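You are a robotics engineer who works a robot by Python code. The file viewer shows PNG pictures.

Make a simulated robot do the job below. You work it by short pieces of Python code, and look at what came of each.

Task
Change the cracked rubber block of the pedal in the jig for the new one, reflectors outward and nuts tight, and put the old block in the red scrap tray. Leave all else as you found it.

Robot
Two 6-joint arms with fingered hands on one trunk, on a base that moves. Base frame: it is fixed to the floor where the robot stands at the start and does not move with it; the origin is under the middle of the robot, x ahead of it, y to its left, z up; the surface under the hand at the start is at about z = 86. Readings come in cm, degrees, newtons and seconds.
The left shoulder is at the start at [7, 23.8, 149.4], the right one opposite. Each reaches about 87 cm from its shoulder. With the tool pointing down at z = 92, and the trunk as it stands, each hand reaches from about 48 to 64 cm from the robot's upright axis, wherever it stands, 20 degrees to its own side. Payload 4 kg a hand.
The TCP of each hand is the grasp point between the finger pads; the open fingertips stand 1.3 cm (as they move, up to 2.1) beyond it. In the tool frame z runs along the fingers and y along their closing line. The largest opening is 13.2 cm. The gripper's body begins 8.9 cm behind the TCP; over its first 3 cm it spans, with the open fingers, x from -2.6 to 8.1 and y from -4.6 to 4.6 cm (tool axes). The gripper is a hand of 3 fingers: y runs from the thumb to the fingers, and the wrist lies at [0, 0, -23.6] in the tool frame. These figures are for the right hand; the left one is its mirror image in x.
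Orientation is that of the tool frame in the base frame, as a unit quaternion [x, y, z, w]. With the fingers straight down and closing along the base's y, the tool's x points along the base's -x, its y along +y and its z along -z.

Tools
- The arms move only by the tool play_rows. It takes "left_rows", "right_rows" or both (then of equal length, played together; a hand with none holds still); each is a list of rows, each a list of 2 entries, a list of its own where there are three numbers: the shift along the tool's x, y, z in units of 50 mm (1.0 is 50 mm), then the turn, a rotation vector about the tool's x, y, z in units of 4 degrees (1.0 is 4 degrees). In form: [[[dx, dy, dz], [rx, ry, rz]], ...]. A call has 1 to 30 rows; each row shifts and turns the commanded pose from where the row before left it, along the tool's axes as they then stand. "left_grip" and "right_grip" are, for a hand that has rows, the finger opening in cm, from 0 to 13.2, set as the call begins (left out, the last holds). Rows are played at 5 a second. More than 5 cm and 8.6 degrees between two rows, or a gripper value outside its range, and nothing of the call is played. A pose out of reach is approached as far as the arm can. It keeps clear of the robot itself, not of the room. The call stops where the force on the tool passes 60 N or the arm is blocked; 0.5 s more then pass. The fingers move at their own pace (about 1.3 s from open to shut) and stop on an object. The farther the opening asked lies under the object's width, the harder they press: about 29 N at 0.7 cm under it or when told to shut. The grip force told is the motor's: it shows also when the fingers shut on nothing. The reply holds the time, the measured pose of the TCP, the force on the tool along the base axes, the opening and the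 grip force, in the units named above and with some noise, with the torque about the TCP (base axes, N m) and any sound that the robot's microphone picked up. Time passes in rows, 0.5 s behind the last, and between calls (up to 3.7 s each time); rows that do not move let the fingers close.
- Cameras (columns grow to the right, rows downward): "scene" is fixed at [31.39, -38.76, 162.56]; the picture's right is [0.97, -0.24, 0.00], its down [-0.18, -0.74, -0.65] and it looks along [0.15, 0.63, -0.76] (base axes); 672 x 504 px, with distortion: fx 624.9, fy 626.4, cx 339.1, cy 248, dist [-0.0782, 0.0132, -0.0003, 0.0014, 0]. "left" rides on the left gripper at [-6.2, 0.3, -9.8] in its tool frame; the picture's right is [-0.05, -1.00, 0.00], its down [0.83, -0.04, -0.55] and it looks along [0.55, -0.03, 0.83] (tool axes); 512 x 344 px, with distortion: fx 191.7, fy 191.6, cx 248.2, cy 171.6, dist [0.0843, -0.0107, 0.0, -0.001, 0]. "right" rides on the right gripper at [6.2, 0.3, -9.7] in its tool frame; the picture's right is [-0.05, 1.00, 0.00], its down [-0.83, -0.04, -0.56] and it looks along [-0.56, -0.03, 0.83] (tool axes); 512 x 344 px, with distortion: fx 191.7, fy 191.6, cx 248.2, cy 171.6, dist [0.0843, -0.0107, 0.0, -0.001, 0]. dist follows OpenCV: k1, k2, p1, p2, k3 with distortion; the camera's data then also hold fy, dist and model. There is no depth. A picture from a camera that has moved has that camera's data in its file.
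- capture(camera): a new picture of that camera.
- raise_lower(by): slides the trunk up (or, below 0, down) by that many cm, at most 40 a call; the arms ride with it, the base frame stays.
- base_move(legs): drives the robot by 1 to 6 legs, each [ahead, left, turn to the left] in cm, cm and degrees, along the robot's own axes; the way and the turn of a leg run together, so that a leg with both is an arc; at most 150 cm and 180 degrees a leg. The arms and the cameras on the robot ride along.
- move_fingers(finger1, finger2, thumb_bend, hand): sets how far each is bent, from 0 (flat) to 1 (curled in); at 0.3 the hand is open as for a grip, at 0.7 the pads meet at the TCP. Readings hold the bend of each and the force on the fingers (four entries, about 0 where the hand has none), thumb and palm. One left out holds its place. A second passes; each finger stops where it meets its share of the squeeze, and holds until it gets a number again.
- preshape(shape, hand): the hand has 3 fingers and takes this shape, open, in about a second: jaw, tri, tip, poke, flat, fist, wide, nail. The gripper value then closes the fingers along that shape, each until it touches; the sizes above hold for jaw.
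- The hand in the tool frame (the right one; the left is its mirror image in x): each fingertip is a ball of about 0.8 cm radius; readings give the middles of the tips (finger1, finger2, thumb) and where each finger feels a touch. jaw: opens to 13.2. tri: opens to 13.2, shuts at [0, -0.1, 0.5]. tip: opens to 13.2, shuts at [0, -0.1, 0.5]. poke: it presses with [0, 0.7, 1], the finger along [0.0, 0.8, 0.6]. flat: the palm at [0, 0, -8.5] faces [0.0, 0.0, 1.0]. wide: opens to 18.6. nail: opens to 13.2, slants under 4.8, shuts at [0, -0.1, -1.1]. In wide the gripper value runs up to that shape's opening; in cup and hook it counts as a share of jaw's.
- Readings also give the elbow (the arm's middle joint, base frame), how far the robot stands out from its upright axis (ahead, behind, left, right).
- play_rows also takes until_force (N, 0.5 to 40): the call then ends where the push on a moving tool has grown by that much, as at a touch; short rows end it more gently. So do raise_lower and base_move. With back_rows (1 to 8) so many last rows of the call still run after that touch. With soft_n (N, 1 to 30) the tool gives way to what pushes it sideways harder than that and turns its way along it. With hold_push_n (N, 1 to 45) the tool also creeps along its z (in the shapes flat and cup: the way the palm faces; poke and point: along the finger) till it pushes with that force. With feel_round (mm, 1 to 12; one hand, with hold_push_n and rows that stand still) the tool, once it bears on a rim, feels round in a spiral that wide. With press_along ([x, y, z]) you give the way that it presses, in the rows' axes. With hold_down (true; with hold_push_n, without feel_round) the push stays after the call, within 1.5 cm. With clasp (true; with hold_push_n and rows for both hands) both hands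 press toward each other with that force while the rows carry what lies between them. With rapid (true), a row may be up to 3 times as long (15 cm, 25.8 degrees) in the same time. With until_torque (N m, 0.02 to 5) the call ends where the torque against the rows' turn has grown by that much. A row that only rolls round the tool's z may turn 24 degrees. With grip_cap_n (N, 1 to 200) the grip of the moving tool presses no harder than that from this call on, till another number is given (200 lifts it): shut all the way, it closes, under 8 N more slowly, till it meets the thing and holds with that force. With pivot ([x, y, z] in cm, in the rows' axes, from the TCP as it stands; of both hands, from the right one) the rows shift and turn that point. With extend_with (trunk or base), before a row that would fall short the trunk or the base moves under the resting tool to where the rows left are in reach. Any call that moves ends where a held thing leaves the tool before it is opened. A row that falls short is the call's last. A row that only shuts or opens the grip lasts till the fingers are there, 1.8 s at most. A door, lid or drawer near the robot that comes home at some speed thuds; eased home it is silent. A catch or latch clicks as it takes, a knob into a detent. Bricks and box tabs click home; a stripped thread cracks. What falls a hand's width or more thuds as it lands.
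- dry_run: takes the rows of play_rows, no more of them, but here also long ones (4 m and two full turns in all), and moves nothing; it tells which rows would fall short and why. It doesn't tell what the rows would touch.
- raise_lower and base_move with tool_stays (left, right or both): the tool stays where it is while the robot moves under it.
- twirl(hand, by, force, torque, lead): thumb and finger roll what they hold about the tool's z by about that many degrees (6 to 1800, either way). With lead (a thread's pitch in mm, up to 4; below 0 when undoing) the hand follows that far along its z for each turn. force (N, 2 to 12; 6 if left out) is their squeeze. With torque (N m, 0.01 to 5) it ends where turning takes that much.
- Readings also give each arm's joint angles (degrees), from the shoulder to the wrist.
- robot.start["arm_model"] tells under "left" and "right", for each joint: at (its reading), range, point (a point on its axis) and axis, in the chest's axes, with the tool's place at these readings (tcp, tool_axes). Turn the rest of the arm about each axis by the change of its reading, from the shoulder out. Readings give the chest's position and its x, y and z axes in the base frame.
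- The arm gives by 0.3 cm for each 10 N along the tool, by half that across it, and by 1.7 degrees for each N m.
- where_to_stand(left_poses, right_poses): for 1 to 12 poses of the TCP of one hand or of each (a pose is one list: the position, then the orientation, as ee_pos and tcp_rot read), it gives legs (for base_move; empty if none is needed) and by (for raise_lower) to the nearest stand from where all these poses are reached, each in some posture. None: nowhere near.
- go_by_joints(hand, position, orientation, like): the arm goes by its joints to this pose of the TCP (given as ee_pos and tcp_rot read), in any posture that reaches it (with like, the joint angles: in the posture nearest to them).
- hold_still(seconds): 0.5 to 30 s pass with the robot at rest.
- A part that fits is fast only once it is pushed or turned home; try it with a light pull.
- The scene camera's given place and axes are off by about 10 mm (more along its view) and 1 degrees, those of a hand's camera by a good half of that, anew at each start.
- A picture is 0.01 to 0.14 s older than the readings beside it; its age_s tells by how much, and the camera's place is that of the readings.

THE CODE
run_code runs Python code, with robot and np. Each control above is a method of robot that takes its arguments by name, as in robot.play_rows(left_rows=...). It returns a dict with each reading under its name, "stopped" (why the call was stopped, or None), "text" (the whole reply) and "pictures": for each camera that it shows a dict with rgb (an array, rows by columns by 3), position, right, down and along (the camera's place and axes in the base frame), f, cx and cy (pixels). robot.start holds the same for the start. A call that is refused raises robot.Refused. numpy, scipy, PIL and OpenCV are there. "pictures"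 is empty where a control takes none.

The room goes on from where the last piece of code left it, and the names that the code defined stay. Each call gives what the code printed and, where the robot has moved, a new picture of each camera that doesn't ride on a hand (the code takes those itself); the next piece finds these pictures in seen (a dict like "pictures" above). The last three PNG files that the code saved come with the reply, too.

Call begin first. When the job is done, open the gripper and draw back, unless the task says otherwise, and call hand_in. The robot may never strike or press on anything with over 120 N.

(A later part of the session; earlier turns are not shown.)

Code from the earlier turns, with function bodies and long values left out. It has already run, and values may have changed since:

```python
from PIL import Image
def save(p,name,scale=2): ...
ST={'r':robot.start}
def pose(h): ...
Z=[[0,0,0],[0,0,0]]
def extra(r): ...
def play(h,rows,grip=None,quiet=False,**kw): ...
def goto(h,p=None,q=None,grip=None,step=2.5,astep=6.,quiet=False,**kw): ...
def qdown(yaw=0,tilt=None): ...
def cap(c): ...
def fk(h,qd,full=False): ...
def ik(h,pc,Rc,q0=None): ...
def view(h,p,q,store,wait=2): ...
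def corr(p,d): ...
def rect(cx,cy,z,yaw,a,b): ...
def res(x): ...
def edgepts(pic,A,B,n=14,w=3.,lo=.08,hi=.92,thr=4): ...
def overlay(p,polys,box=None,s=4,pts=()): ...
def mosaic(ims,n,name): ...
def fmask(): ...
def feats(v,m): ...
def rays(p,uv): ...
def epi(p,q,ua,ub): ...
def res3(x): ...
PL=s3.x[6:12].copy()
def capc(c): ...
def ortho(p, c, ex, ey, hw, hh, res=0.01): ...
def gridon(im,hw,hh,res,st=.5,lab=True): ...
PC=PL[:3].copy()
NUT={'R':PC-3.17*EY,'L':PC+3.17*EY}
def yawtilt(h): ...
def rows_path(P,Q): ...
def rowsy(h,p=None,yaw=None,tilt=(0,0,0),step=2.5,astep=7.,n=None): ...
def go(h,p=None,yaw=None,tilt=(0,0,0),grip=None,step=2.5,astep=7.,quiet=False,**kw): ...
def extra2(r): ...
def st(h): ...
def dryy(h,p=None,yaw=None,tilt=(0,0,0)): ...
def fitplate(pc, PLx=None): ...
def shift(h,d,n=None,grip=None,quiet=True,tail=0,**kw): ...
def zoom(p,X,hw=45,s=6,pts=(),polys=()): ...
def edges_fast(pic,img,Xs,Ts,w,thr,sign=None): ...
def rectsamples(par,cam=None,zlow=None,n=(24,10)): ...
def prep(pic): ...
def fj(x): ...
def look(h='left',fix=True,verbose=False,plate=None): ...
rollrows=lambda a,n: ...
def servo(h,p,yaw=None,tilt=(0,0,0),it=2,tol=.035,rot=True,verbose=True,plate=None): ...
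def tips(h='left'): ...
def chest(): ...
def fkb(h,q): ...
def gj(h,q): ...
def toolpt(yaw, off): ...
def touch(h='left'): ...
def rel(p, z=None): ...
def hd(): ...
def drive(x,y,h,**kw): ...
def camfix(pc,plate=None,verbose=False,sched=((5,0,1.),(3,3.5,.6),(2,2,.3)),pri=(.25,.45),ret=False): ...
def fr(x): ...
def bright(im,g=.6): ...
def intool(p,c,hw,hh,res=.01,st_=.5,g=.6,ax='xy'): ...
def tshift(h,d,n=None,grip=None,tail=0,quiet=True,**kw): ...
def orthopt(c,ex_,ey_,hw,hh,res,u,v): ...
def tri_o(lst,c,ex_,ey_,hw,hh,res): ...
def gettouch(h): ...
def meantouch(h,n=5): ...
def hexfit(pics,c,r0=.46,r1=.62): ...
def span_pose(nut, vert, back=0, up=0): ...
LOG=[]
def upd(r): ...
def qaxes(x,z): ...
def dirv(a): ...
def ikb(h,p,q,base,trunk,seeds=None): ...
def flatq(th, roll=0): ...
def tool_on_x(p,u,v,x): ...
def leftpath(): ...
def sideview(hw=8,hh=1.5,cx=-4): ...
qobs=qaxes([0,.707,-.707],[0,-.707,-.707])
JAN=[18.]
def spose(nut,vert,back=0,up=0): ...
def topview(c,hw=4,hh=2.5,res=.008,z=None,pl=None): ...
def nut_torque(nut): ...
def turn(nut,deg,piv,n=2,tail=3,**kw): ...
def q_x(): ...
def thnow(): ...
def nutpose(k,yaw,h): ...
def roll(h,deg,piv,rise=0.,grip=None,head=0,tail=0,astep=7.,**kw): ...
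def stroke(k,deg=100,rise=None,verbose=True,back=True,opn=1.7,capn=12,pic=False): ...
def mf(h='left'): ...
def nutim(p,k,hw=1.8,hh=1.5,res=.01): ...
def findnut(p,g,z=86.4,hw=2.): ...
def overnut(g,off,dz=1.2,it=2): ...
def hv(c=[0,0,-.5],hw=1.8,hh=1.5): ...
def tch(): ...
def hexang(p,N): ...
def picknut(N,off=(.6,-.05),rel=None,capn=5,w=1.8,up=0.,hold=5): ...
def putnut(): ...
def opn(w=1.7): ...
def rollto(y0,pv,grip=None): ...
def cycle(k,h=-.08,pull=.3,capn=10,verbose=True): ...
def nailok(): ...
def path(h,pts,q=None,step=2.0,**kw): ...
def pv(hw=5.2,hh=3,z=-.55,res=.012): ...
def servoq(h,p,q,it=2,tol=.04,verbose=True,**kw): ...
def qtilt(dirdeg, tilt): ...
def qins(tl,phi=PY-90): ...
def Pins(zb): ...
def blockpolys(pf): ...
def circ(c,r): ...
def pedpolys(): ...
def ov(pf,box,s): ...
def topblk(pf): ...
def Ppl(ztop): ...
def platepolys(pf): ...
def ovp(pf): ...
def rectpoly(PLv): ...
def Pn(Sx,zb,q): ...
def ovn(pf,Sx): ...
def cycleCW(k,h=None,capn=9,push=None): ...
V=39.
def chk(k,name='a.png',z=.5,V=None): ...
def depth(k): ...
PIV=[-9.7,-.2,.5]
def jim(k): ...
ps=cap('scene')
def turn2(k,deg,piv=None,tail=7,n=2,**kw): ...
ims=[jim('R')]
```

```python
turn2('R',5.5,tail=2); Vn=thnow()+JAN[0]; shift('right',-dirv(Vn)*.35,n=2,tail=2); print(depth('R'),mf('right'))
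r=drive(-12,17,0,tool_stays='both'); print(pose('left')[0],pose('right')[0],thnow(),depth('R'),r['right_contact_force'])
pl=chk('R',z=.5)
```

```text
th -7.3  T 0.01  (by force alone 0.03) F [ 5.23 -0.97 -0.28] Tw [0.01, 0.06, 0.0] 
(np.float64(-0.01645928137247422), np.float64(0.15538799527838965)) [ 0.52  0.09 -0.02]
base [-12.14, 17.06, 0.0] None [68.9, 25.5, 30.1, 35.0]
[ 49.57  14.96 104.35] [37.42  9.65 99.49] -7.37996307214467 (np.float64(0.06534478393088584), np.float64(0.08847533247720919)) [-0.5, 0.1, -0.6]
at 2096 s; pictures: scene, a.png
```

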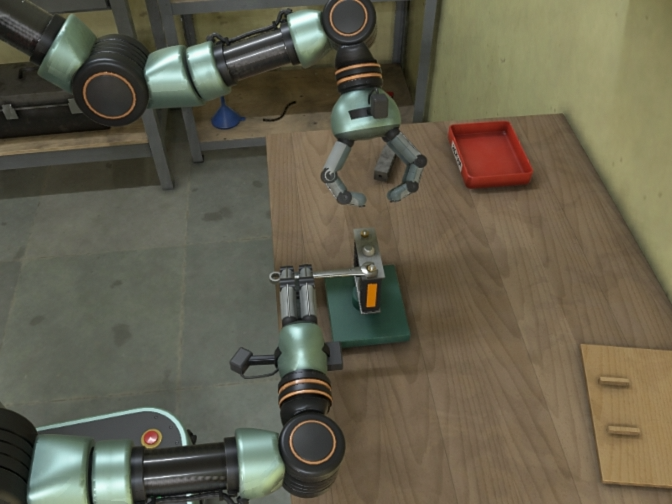

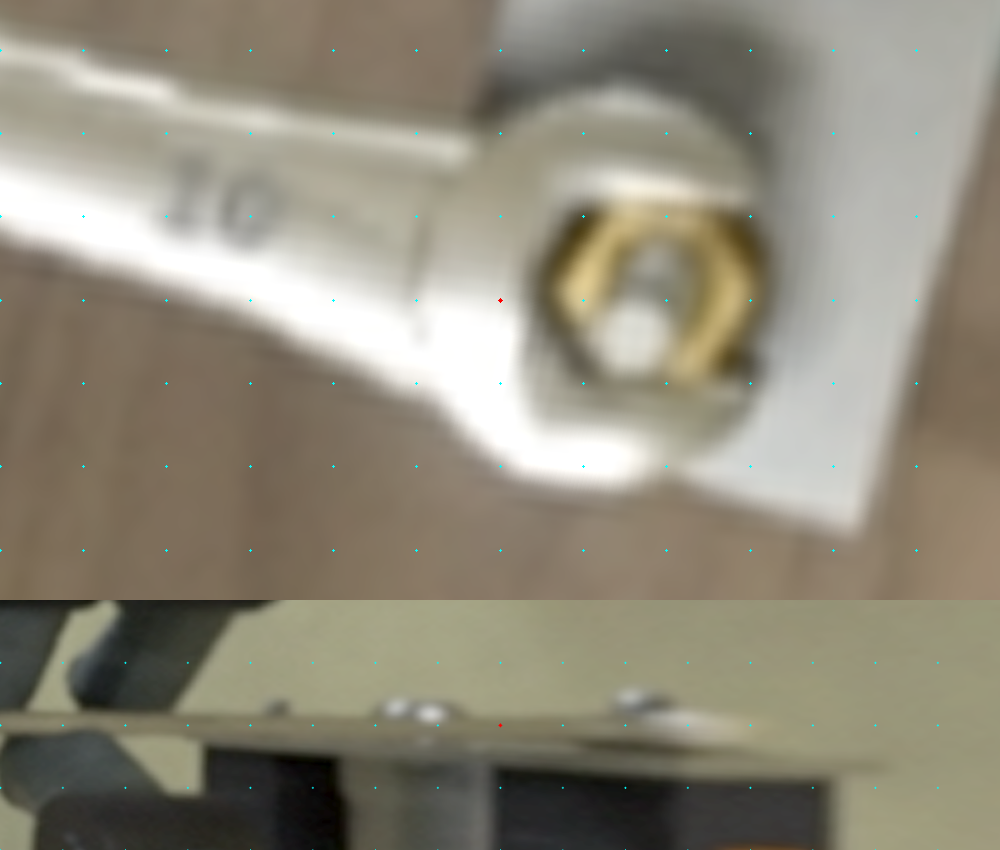

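```python
Vn=thnow()+JAN[0]; r=shift('right',dirv(Vn)*.3,n=4,until_force=4); play('right',[Z]*3,quiet=True); print(depth('R'),nut_torque(NUT['R']))
ims=[jim('R')]; last=thnow()
for i in range(8):
    tq=turn2('R',-4)
    if i in (3,): ims.append(jim('R'))
    if tq>.55 or ST['r']['stopped'] or last-thnow()<2.5: break
    last=thnow()
ims.append(jim('R')); mosaic(ims,3,'a.png'); print(LOG[-1])
```

```text
(np.float64(0.25361349564259633), np.float64(0.06203471729891167)) (np.float64(-0.009359703538882456), array([ 3.22, -0.41, -0.02]))
th -11.4  T 0.09  (by force alone 0.10) F [ 3.81 -0.35 -0.99] Tw [0.05, 0.04, 0.01] 
th -15.4  T 0.28  (by force alone 0.29) F [ 3.89 -0.14 -2.93] Tw [0.07, 0.01, 0.01] 
th -19.5  T 0.26  (by force alone 0.25) F [ 3.4  -0.29 -2.56] Tw [0.03, -0.01, 0.02] 
th -23.3  T 0.31  (by force alone 0.30) F [ 2.9  -0.04 -3.06] Tw [0.08, -0.02, 0.03] 
th -27.3  T 0.28  (by force alone 0.31) F [ 3.68 -0.37 -3.19] Tw [0.05, 0.04, -0.01] 
th -31.3  T 0.28  (by force alone 0.31) F [ 3.92 -0.36 -3.19] Tw [0.02, -0.01, -0.01] 
th -35.3  T 0.35  (by force alone 0.34) F [ 3.23 -0.31 -3.52] Tw [0.04, 0.04, 0.02] 
th -39.4  T 0.34  (by force alone 0.35) F [ 2.61 -0.57 -3.52] Tw [0.05, -0.01, 0.01] 
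(1134.6, 'stopped in row 2 (left hand): the held thing left the tool; the commanded pose is now the measured one')
at 2113 s; pictures: scene, a.png
```

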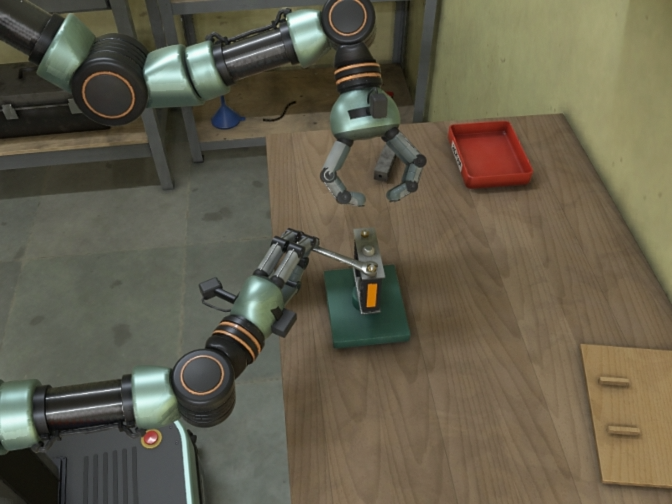

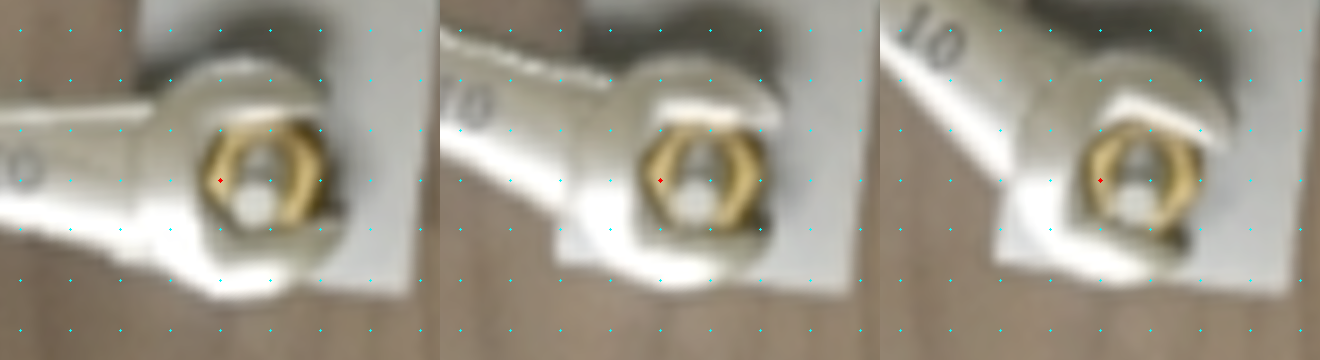

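```python
turn2('R',5,tail=2); Vn=thnow()+JAN[0]
r=shift('right',-dirv(Vn)*2.4,n=6,tail=1,until_force=8); print(r['stopped'],depth('R'))
shift('right',[0,0,1.5],n=2)
pics=[look('left') for i in range(2)]; a,_=topview(PC,3,5,.012,z=PL[2]+.4,pl=pics[0]); Image.fromarray(a).save('a.png')
goto('left',np.array([49.5,20.,105.]),qobs,quiet=True)
V=6.5
Pq=spose(NUT['L'],V,back=2.6,up=1.3); goto('right',Pq[0],Pq[1],quiet=True,step=1.2,astep=4); print(pose('right')[0],Pq[0],thnow())
r=drive(-12,23.5,0,tool_stays='both'); print(pose('left')[0],pose('right')[0],thnow())
```

```text
th -34.5  T 0.05  (by force alone 0.08) F [ 2.99 -0.72 -0.82] Tw [-0.01, 0.02, -0.02] 
None (np.float64(-2.0703729878954333), np.float64(0.08242234083346099))
[ 35.68  16.24 100.62] [ 35.49  16.24 100.76] -11.44579433718284
base [-11.66, 23.26, 0.0] None [68.7, 25.6, 30.2, 34.9]
[ 49.67  19.76 105.04] [ 35.6   16.05 100.7 ] -11.44579433718284
at 2121 s; pictures: scene, a.png
```

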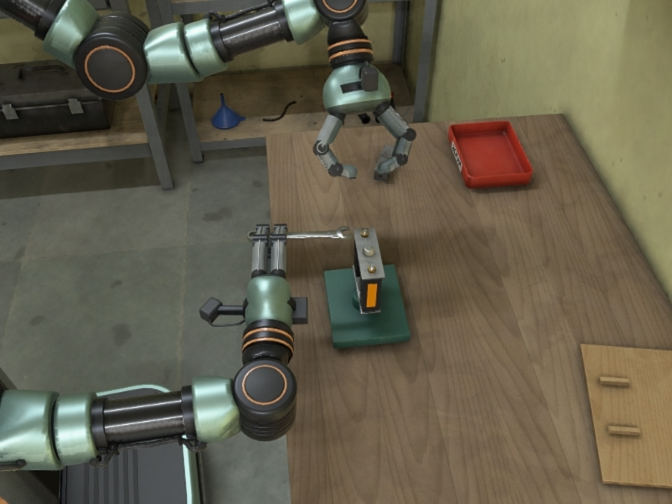

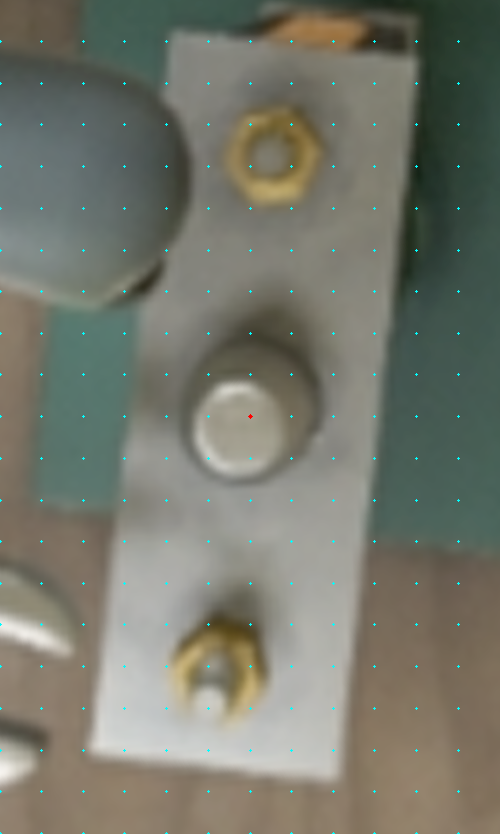

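```python
def tojaw(k,V,along,lat,z):
    a,l=depth(k); p=pose('right')[0]
    return dirv(V)*(along-a)+dirv(V+90)*(lat-l)+[0,0,z-p[2]]
r=shift('right',tojaw('L',V,-1.6,0,99.9),n=3,tail=1,until_force=4)
r=shift('right',tojaw('L',V,-1.2,0,99.48),n=3,tail=2,until_force=4); print(r['stopped'],depth('L'),pose('right')[0],mf('right'))
pl=chk('L',z=.5,V=V)
```

```text
None (np.float64(-1.0781878269779925), np.float64(0.13399962169980692)) [36.98 16.53 99.45] [-0.19 -0.07  0.05]
at 2124 s; pictures: scene, a.png
```

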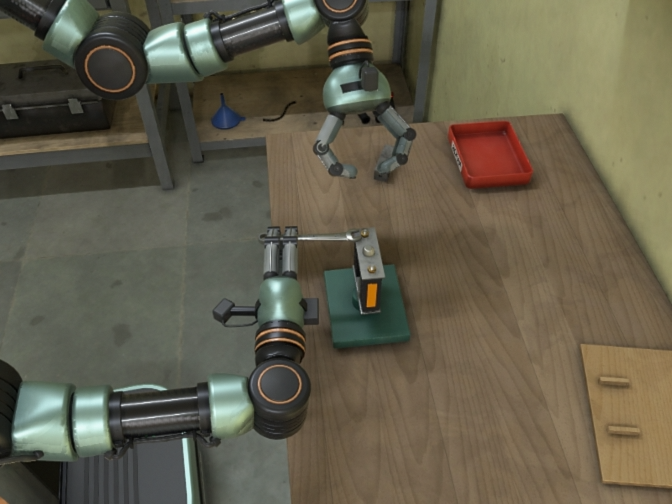

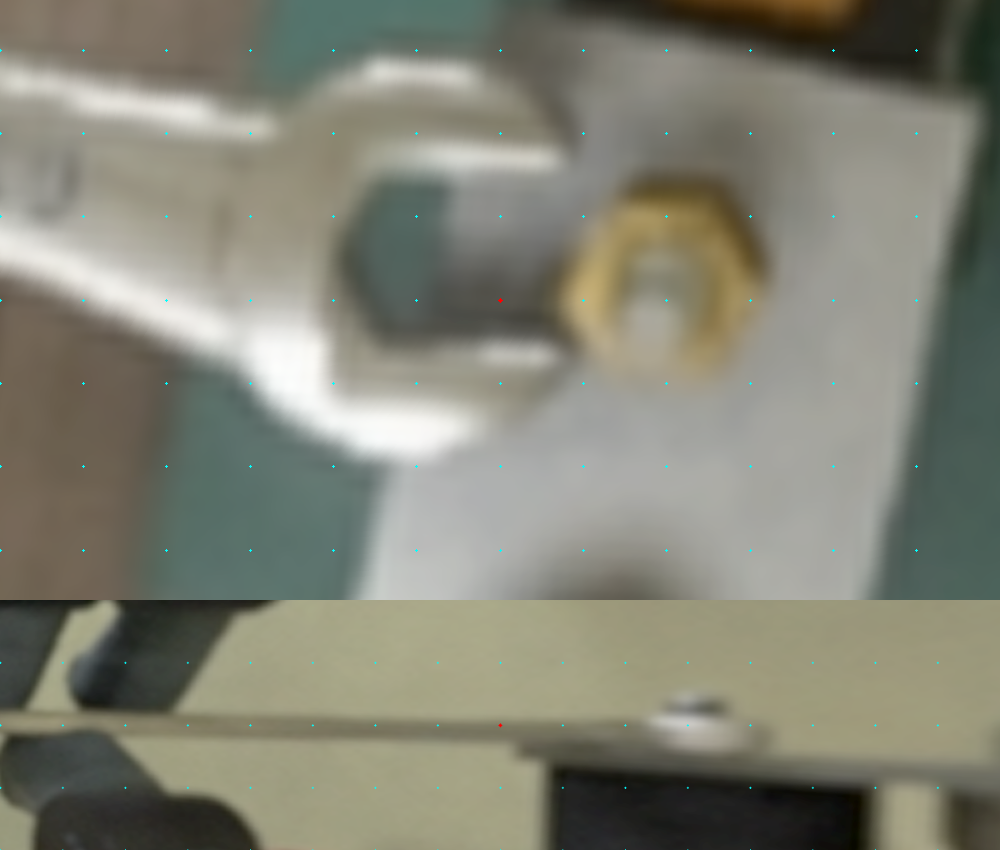

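```python
def slideon(k,V,offs=(0,.09,-.18,.27)):
    for j,off in enumerate(offs):
        if j: shift('right',-dirv(V)*.2+dirv(V+90)*off,n=1,tail=1)
        a,l=depth(k); d=.33-a
        r=shift('right',dirv(V+1)*d,n=max(4,int(d/.11)),until_force=6); play('right',[Z]*3,quiet=True); print(off,r['stopped'] and r['stopped'][:20],np.round(depth(k),2),mf('right'))
        if depth(k)[0]>-.25: return True
    return False
shift('right',dirv(V-90)*.19,n=1,tail=1)
ok=slideon('L',V); pl=chk('L',z=.5,V=V); print(ok)
```

```text
0 None [ 0.19 -0.09] [-2.62  0.28 -0.03]
True
at 2128 s; pictures: scene, a.png
```

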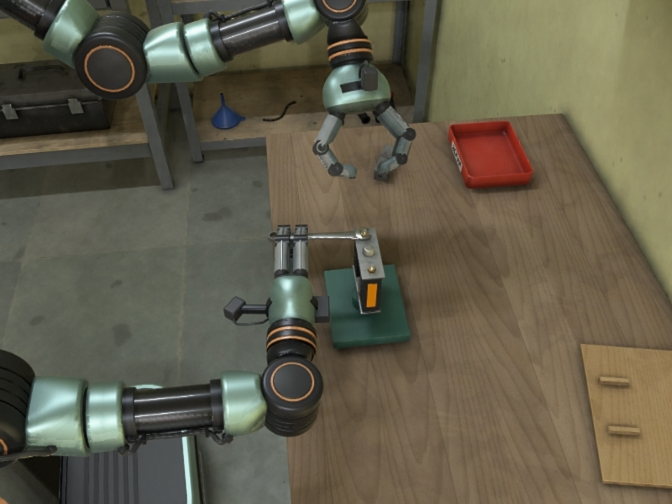

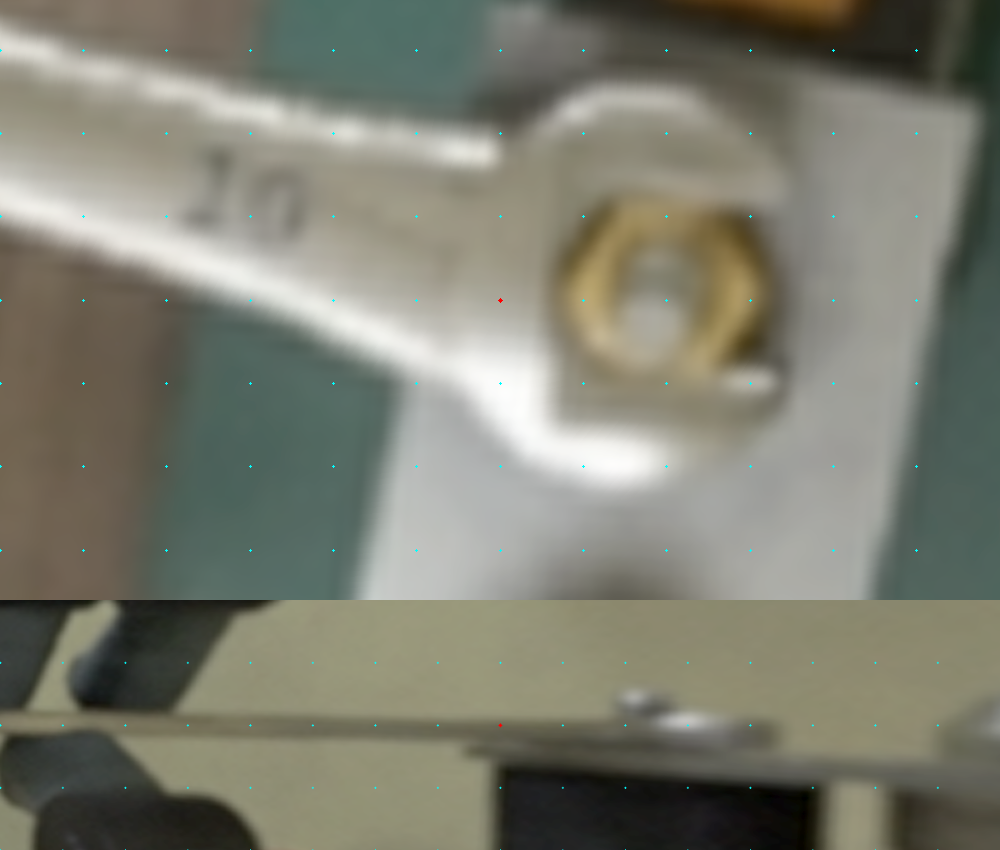

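```python
shift('left',[1.5,0,2.0],n=2)
ims=[jim('L')]; last=thnow()
for i in range(9):
    tq=turn2('L',-4)
    if i in (4,): ims.append(jim('L'))
    if tq>.34 or ST['r']['stopped'] or last-thnow()<2.5: break
    last=thnow()
ims.append(jim('L')); mosaic(ims,3,'a.png'); print(LOG[-1])
```

```text
th -15.4  T 0.12  (by force alone 0.14) F [ 4.99 -0.03 -1.46] Tw [0.03, -0.02, 0.0] 
th -19.3  T 0.10  (by force alone 0.15) F [ 4.33 -0.13 -1.49] Tw [0.05, 0.01, -0.02] 
th -23.2  T 0.15  (by force alone 0.14) F [ 3.5  -0.59 -1.46] Tw [0.05, 0.03, 0.02] 
th -27.2  T 0.15  (by force alone 0.15) F [ 3.   -0.33 -1.55] Tw [0.01, 0.0, 0.01] 
th -31.3  T 0.17  (by force alone 0.14) F [ 3.47 -0.36 -1.47] Tw [-0.01, -0.03, 0.04] 
th -35.4  T 0.15  (by force alone 0.17) F [ 2.53  0.09 -1.74] Tw [0.02, -0.03, -0.01] 
th -39.5  T 0.15  (by force alone 0.18) F [ 3.53 -0.03 -1.86] Tw [0.03, 0.02, -0.01] 
th -43.2  T 0.12  (by force alone 0.14) F [ 2.96 -0.24 -1.42] Tw [0.03, -0.05, -0.01] 
th -45.5  T 0.16  (by force alone 0.18) F [ 2.46 -0.29 -1.79] Tw [0.0, -0.03, -0.01] 
   >> right hand out of reach, approached as far as the arm can: row 2 (row 2: the arm would meet the robot's body; short by 0.3 cm and 2.0 degrees)
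(1134.6, 'stopped in row 2 (left hand): the held thing left the tool; the commanded pose is now the measured one')
at 2145 s; pictures: scene, a.png
```

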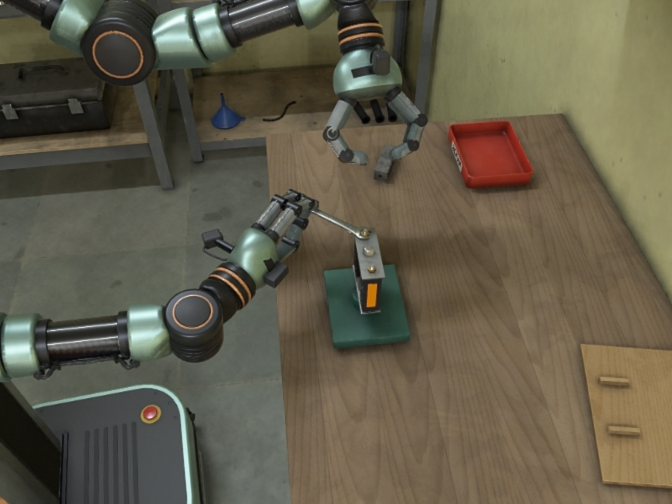

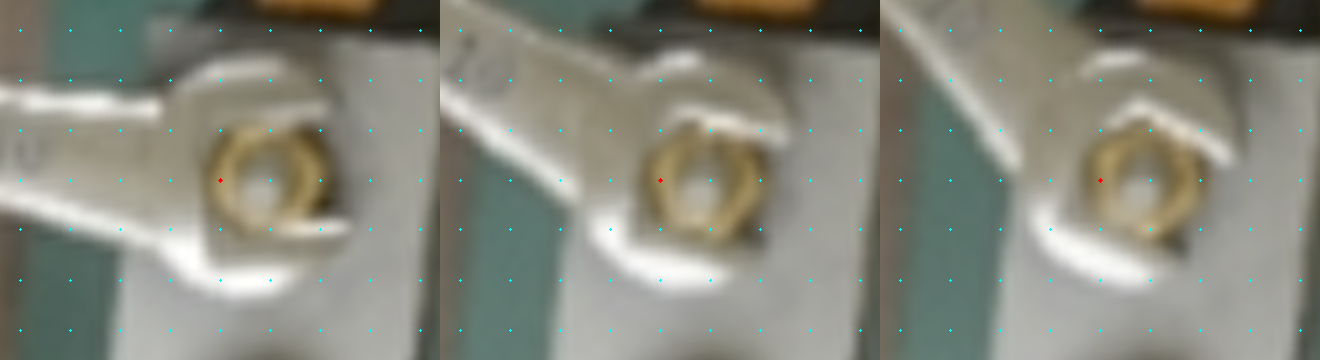

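```python
turn2('L',5,tail=2); Vn=thnow()+JAN[0]
r=shift('right',-dirv(Vn)*2.4,n=6,tail=1,until_force=8); print(r['stopped'],depth('L'))
shift('right',[0,0,1.5],n=2)
Pq=spose(NUT['L'],18,back=2.6,up=1.4); goto('right',Pq[0],Pq[1],quiet=True,step=1.2,astep=4)
goto('left',np.array([49.3,16.,104.7]),qobs,quiet=True); play('left',[Z]*2,quiet=True)
pics=[look('left') for i in range(3)]; print(hexfit(pics,NUT['L']+[0,0,.4]))
a,_=topview(NUT['L'],1.2,1.2,.004,z=PL[2]+.4,pl=pics[0]); Image.fromarray(a).save('a.png')
goto('left',np.array([49.5,20.,105.]),qobs,quiet=True)
r=drive(-9.5,12,0,tool_stays='both'); print(pose('left')[0],pose('right')[0],thnow())
```

```text
th -40.7  T -0.01  (by force alone 0.01) F [ 3.26 -0.61 -0.08] Tw [0.02, 0.0, -0.01] 
None (np.float64(-2.057799941487656), np.float64(0.07421646121086287))
(np.float64(-23.318116985959197), array([-22.9, -23.5, -23.5]), array([0.05, 0.06]))
base [-9.62, 12.38, 0.3] None [66.4, 26.8, 30.7, 29.4]
[ 49.43  20.35 104.83] [ 35.56  14.01 100.95] 0.0808108347405799
at 2156 s; pictures: scene, a.png
```

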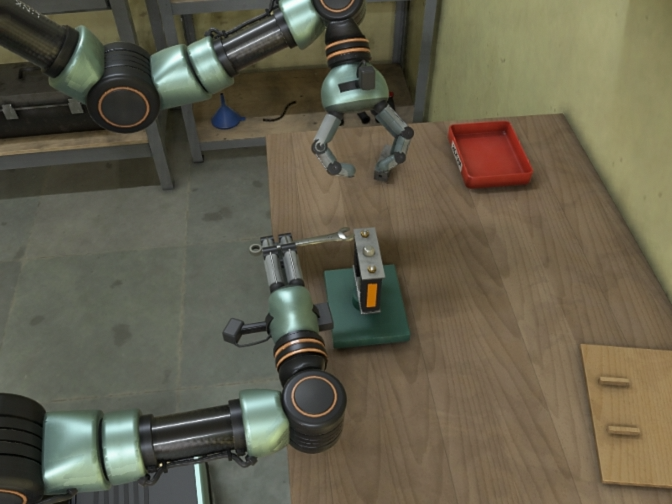

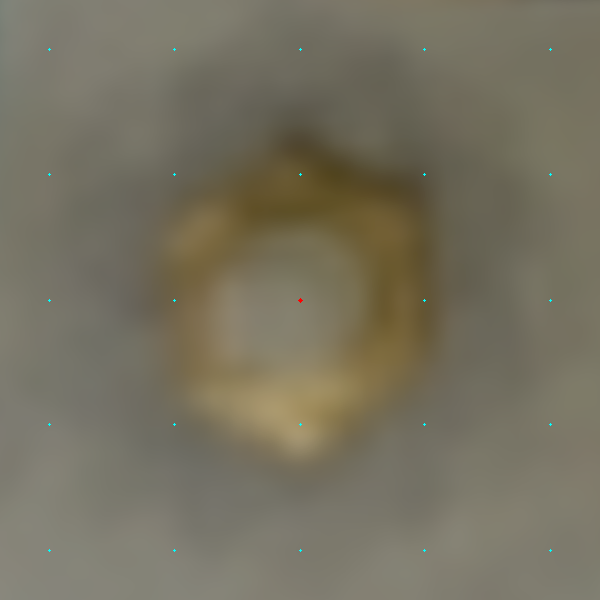

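```python
V=34.
Pq=spose(NUT['L'],V,back=2.0,up=1.2); r=goto('right',Pq[0],Pq[1],quiet=True,step=1.,astep=3,until_force=4); print(r['stopped'],thnow(),depth('L'))
r=shift('right',tojaw('L',V,-1.5,0,99.9),n=3,tail=1,until_force=4); print(r['stopped'])
r=shift('right',tojaw('L',V,-1.2,-.03,99.48),n=3,tail=2,until_force=4); print(r['stopped'],depth('L'),pose('right')[0],mf('right'))
pl=chk('L',z=.5,V=V); save(pl,'b.png',2)
```

```text
None 15.847704271019996 (np.float64(-1.9624288917996098), np.float64(-0.22580724943948866))
None
None (np.float64(-1.2575349913957856), np.float64(-0.07242997219972516)) [37.48 11.1  99.47] [ 0.36  0.21 -0.24]
at 2160 s; pictures: scene, a.png, b.png
```

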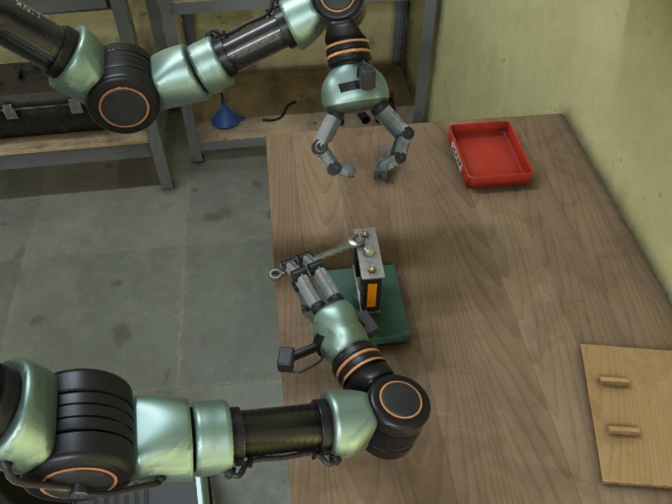

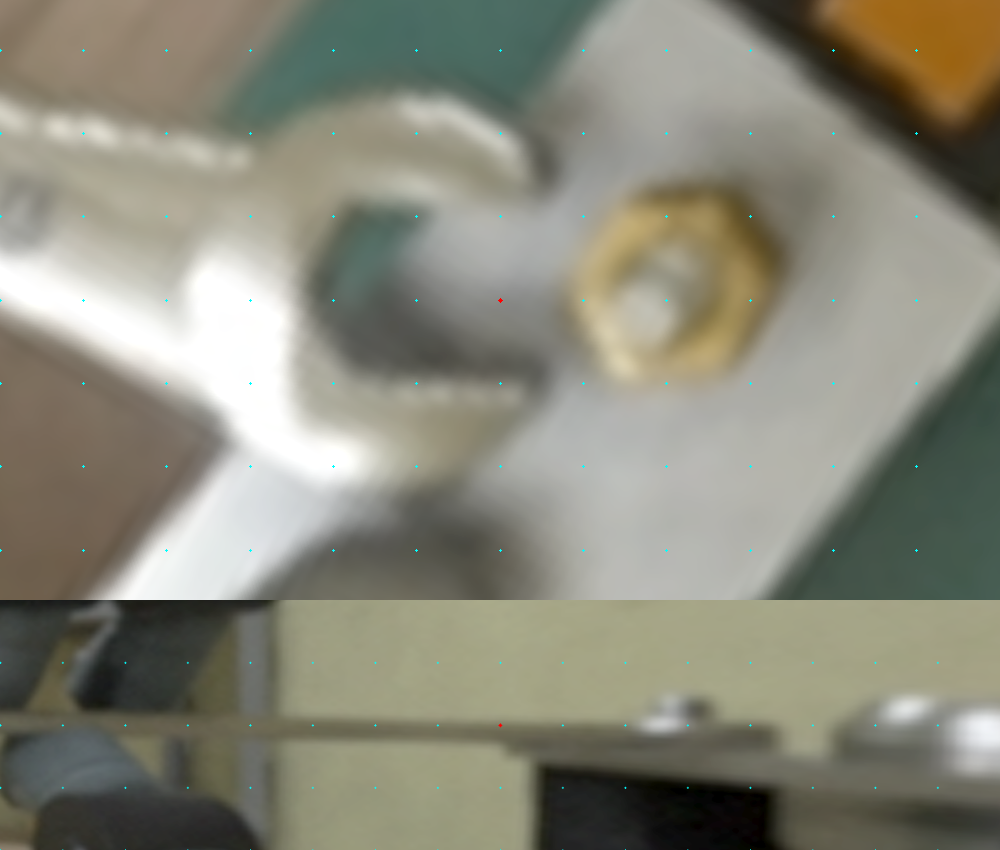

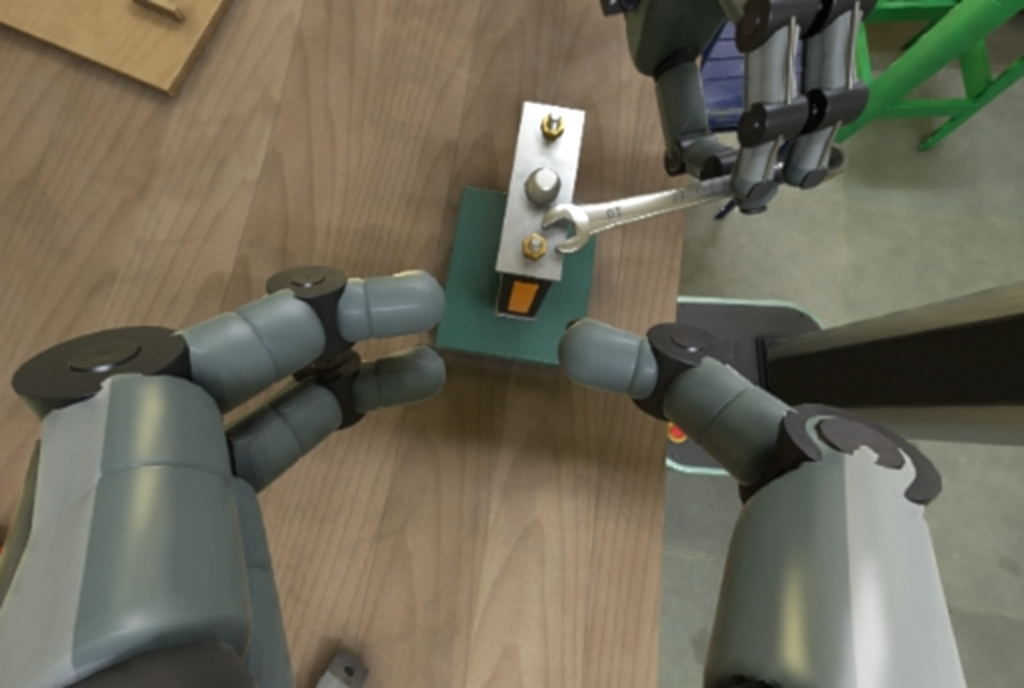

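```python
shift('right',dirv(V+90)*.05+dirv(V)*.15,n=1,tail=1)
ok=slideon('L',V); print(ok); ims=[jim('L')]
if ok:
    last=thnow()
    for i in range(7):
        tq=turn2('L',-4)
        if tq>.34 or ST['r']['stopped'] or last-thnow()<2.5: break
        last=thnow()
ims.append(jim('L')); mosaic(ims,3,'a.png'); print(LOG[-1])
```

```text
0 stopped in row 7 (ri [-0.65  0.04] [-0.02  0.15 -0.46]
0.09 stopped in row 10 (r [-0.13  0.07] [-2.57 -1.64 -0.19]
True
th 12.1  T 0.23  (by force alone 0.20) F [ 3.15  0.1  -2.09] Tw [0.05, 0.03, 0.03] 
th 8.0  T 0.17  (by force alone 0.18) F [ 2.9  -0.44 -1.82] Tw [0.03, 0.02, 0.0] 
th 3.8  T 0.16  (by force alone 0.20) F [ 2.87 -0.31 -2.02] Tw [0.06, 0.04, -0.02] 
th -0.1  T 0.19  (by force alone 0.16) F [ 3.4  -0.39 -1.66] Tw [0.01, 0.05, 0.04] 
th -3.8  T 0.16  (by force alone 0.18) F [ 3.05 -0.46 -1.81] Tw [0.0, 0.02, -0.01] 
th -7.9  T 0.16  (by force alone 0.16) F [ 2.68 -0.7  -1.6 ] Tw [0.04, 0.07, 0.02] 
th -11.9  T 0.22  (by force alone 0.21) F [ 2.56 -0.67 -2.1 ] Tw [0.03, 0.04, 0.03] 
(1134.6, 'stopped in row 2 (left hand): the held thing left the tool; the commanded pose is now the measured one')
at 2181 s; pictures: scene, a.png
```

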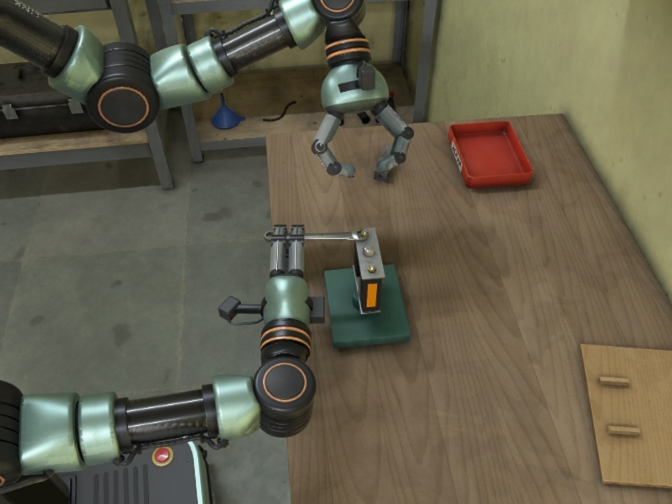

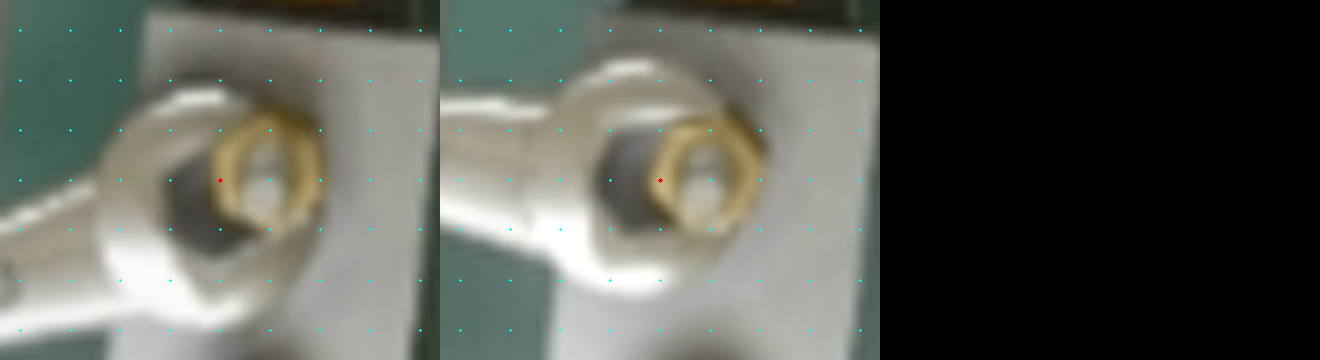

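```python
turn2('L',5.5,tail=2); Vn=thnow()+JAN[0]
r=shift('right',dirv(Vn)*.65,n=7,until_force=5); play('right',[Z]*2,quiet=True); print(r['stopped'],depth('L'),mf('right')); ims=[jim('L')]
shift('right',-dirv(Vn)*.3,n=2,tail=1)
shift('left',[1.5,0,2.0],n=2)
r=drive(-12,23.5,0,tool_stays='both'); print(depth('L'),r['right_contact_force'])
r=shift('right',dirv(Vn)*.4,n=5,until_force=4); play('right',[Z]*3,quiet=True); print(depth('L'),nut_torque(NUT['L'])); ims+=[jim('L')]
last=thnow()
for i in range(9):
    tq=turn2('L',-4)
    if tq>.34 or ST['r']['stopped'] or last-thnow()<2.5: break
    last=thnow()
ims.append(jim('L')); mosaic(ims,3,'a.png'); print(LOG[-1])
```

```text
th -6.7  T 0.01  (by force alone 0.04) F [ 2.95 -0.53 -0.43] Tw [0.0, 0.09, -0.02] 
stopped in row 5 (right hand): the force on the tool changed by as much as was asked; the commanded pose now lies on the row's line, as far along as the tool got (np.float64(-0.26254914217332814), np.float64(-0.05029221919942236)) [-3.45 -0.02 -0.41]
base [-11.76, 23.12, 0.0] None [70.3, 25.5, 30.2, 35.4]
(np.float64(-0.23146735730682527), np.float64(0.052428391127412315)) [-0.6, -1.0, -1.8]
(np.float64(0.027292496155348202), np.float64(0.020127644445122606)) (np.float64(0.03227618320295332), array([ 0.21, -0.46, -0.14]))
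th -10.7  T 0.07  (by force alone 0.07) F [-2.35 -0.51 -0.69] Tw [0.02, 0.04, -0.01] 
th -14.6  T 0.20  (by force alone 0.17) F [-1.6  -0.34 -1.69] Tw [0.02, 0.03, 0.02] 
th -18.6  T 0.18  (by force alone 0.15) F [-1.17 -0.49 -1.52] Tw [0.06, 0.03, 0.02] 
th -22.4  T 0.20  (by force alone 0.17) F [ 0.21 -0.3  -1.75] Tw [-0.01, 0.05, 0.03] 
th -26.5  T 0.24  (by force alone 0.19) F [ 0.11 -0.34 -1.97] Tw [0.04, 0.0, 0.05] 
th -30.6  T 0.17  (by force alone 0.15) F [-0.73 -0.18 -1.5 ] Tw [0.03, 0.01, 0.02] 
th -34.7  T 0.18  (by force alone 0.19) F [ 0.08  0.06 -1.89] Tw [0.05, 0.01, 0.0] 
th -38.7  T 0.26  (by force alone 0.23) F [ 0.73 -0.43 -2.36] Tw [0.03, -0.03, 0.03] 
th -42.6  T 0.25  (by force alone 0.21) F [ 1.52  0.07 -2.19] Tw [0.06, 0.03, 0.05] 
(1134.6, 'stopped in row 2 (left hand): the held thing left the tool; the commanded pose is now the measured one')
at 2208 s; pictures: scene, a.png
```

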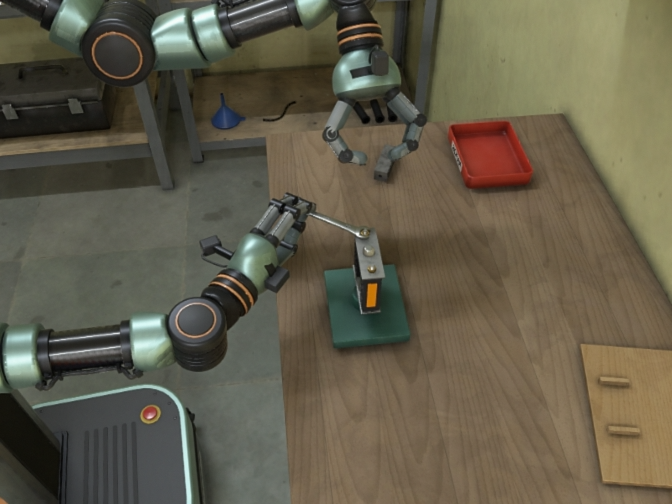

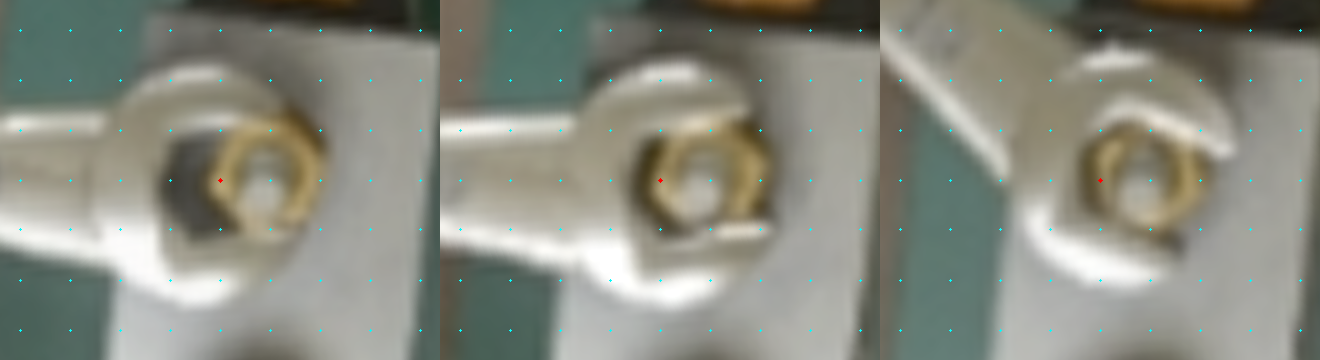

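```python
turn2('L',5,tail=2); Vn=thnow()+JAN[0]
r=shift('right',-dirv(Vn)*2.4,n=6,tail=1,until_force=8); print(r['stopped'],depth('L'))
shift('right',[0,0,1.5],n=2)
Pq=spose(NUT['L'],18,back=2.6,up=1.4); goto('right',Pq[0],Pq[1],quiet=True,step=1.2,astep=4)
goto('left',np.array([49.3,16.,104.7]),qobs,quiet=True); play('left',[Z]*2,quiet=True)
pics=[look('left') for i in range(3)]; hf=hexfit(pics,NUT['L']+[0,0,.4]); print(hf)
goto('left',np.array([49.5,20.,105.]),qobs,quiet=True)
r=drive(-9.5,11.5,0,tool_stays='both')
V=hf[0]%60+.5; print(V)
Pq=spose(NUT['L'],V,back=2.0,up=1.3); r=goto('right',Pq[0],Pq[1],quiet=True,step=1.,astep=3,until_force=4); print(r['stopped'],thnow(),depth('L'))
r=shift('right',tojaw('L',V,-1.3,0.08,99.9),n=3,tail=1,until_force=4); print(r['stopped'])
r=shift('right',tojaw('L',V,-1.1,.05,99.48),n=3,tail=2,until_force=4); print(r['stopped'],depth('L'),pose('right')[0],mf('right'))
pl=chk('L',z=.5,V=V)
```

```text
th -37.6  T 0.02  (by force alone 0.03) F [ 1.26 -0.48 -0.27] Tw [0.02, 0.0, 0.0] 
None (np.float64(-2.2011752646259293), np.float64(-0.17933633556693102))
(np.float64(-18.82729587121013), array([-19.4, -18.5, -18.6]), array([0.05, 0.07]))
base [-9.85, 11.61, 0.2] None [66.4, 26.8, 30.9, 29.5]
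41.672704128789874
None 23.668591426282216 (np.float64(-2.10743320524754), np.float64(0.04817748538966996))
None
None (np.float64(-1.11161292159002), np.float64(0.21947244344818112)) [38.03 10.04 99.49] [ 0.13 -0.13 -0.19]
at 2225 s; pictures: scene, a.png
```

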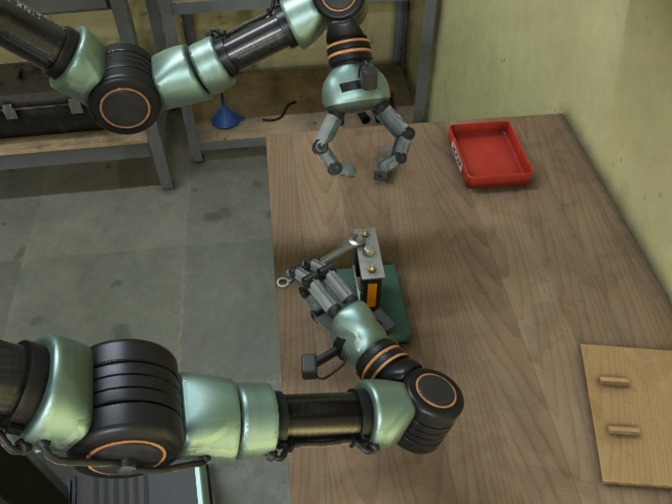

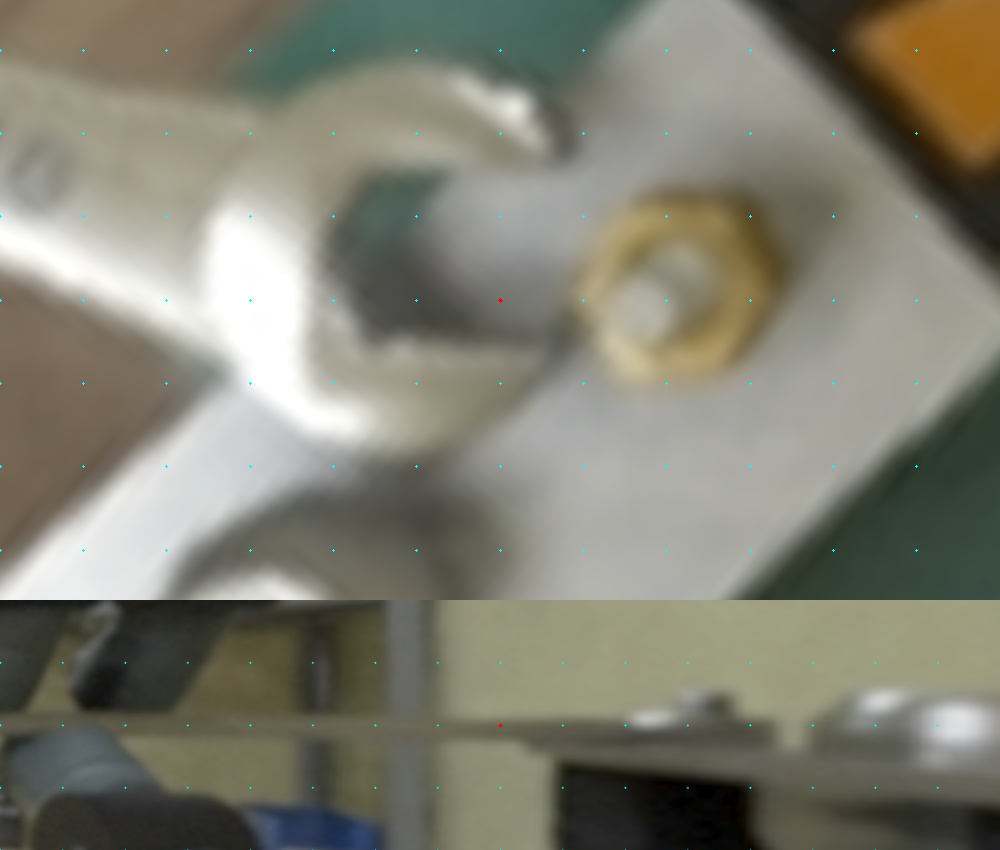

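```python
r=shift('right',dirv(V-90)*.17+dirv(V)*.15,n=2,tail=1,until_force=4); print(r['stopped'])
ok=slideon('L',V); ims=[jim('L')]
if ok and depth('L')[0]<.1:
    r=shift('right',dirv(V)*.5,n=6,until_force=5); play('right',[Z]*2,quiet=True); print(depth('L'),mf('right')); ims+=[jim('L')]
if ok:
    last=thnow()
    for i in range(9):
        tq=turn2('L',-4)
        if tq>.35 or ST['r']['stopped'] or last-thnow()<2.5: break
        last=thnow()
ims.append(jim('L')); mosaic(ims,3,'a.png'); print(LOG[-1])
```

```text
None
0 None [ 0.32 -0.07] [ 0.37  0.04 -0.47]
th 19.6  T 0.16  (by force alone 0.15) F [-2.63  0.03 -1.51] Tw [0.03, 0.03, 0.0] 
th 15.5  T 0.23  (by force alone 0.24) F [-2.36  0.1  -2.45] Tw [0.02, -0.01, -0.02] 
th 11.7  T 0.30  (by force alone 0.23) F [-2.07  0.01 -2.38] Tw [0.04, 0.03, 0.05] 
th 7.5  T 0.25  (by force alone 0.25) F [-4.05 -0.37 -2.59] Tw [0.03, 0.02, -0.02] 
th 3.5  T 0.28  (by force alone 0.25) F [-3.23 -0.04 -2.58] Tw [0.05, 0.04, 0.01] 
th -0.2  T 0.29  (by force alone 0.26) F [-3.53 -0.36 -2.67] Tw [0.06, 0.04, 0.01] 
th -4.3  T 0.26  (by force alone 0.23) F [-4.33 -0.69 -2.34] Tw [-0.02, 0.05, 0.01] 
th -8.0  T 0.27  (by force alone 0.26) F [-2.58 -0.32 -2.65] Tw [0.01, 0.02, 0.0] 
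th -12.4  T 0.32  (by force alone 0.29) F [-3.05 -0.57 -2.92] Tw [0.04, 0.01, 0.02] 
(1134.6, 'stopped in row 2 (left hand): the held thing left the tool; the commanded pose is now the measured one')
at 2247 s; pictures: scene, a.png
```

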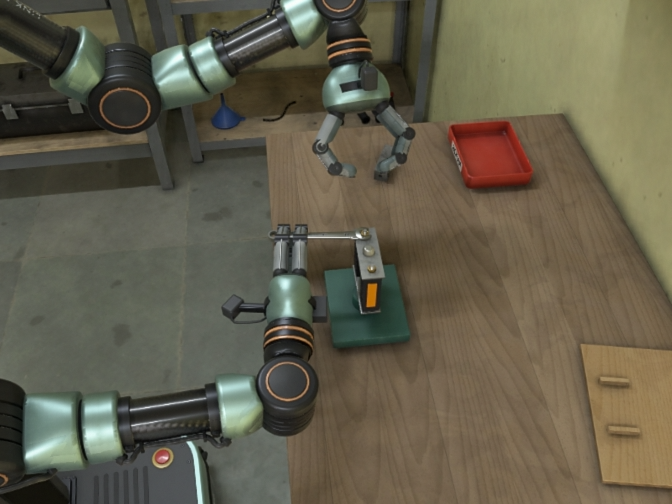

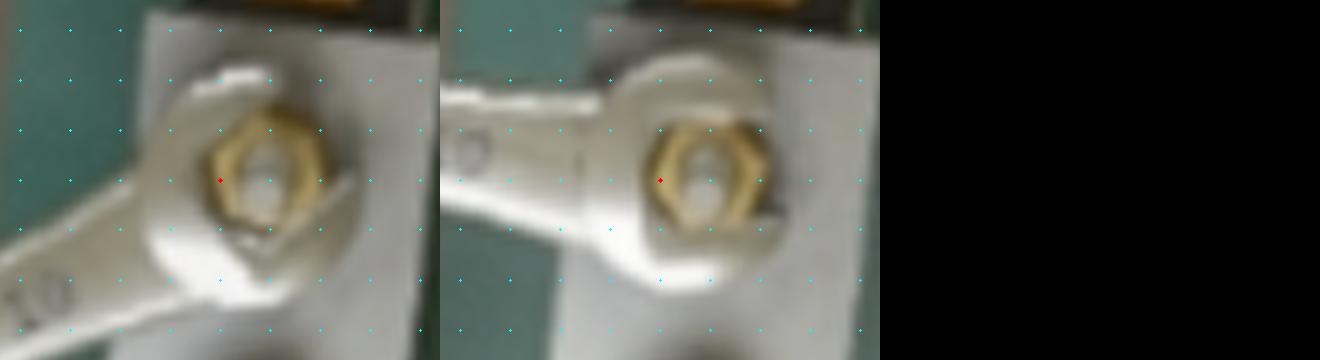

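```python
turn2('L',5.5,tail=2); Vn=thnow()+JAN[0]
shift('right',-dirv(Vn)*.15,n=1,tail=1)
shift('left',[1.5,0,2.0],n=2)
r=drive(-12,23.5,0,tool_stays='both'); print(depth('L'),r['right_contact_force'])
r=shift('right',dirv(Vn)*.5,n=6,until_force=4); play('right',[Z]*3,quiet=True); print(depth('L'),nut_torque(NUT['L'])); ims=[jim('L')]
last=thnow()
for i in range(9):
    tq=turn2('L',-4)
    if tq>.37 or ST['r']['stopped'] or last-thnow()<2.5: break
    last=thnow()
ims.append(jim('L')); mosaic(ims,3,'a.png'); print(LOG[-1])
```

```text
th -6.6  T -0.02  (by force alone 0.03) F [-0.14 -0.23 -0.31] Tw [0.01, -0.02, -0.05] 
base [-11.83, 23.42, -0.0] None [70.1, 25.6, 30.2, 35.5]
(np.float64(0.18099364611456026), np.float64(-0.10519534261110729)) [0.5, 0.3, -0.6]
(np.float64(0.30765150538022656), np.float64(0.012198730620726902)) (np.float64(0.026694058395049146), array([ 1.65, -0.7 , -0.04]))
th -10.6  T 0.09  (by force alone 0.09) F [ 2.14  0.11 -0.89] Tw [0.05, 0.02, 0.02] 
th -14.4  T 0.42  (by force alone 0.40) F [ 3.5  -0.   -4.08] Tw [0.03, 0.02, 0.05] 
(1134.6, 'stopped in row 2 (left hand): the held thing left the tool; the commanded pose is now the measured one')
at 2260 s; pictures: scene, a.png
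```

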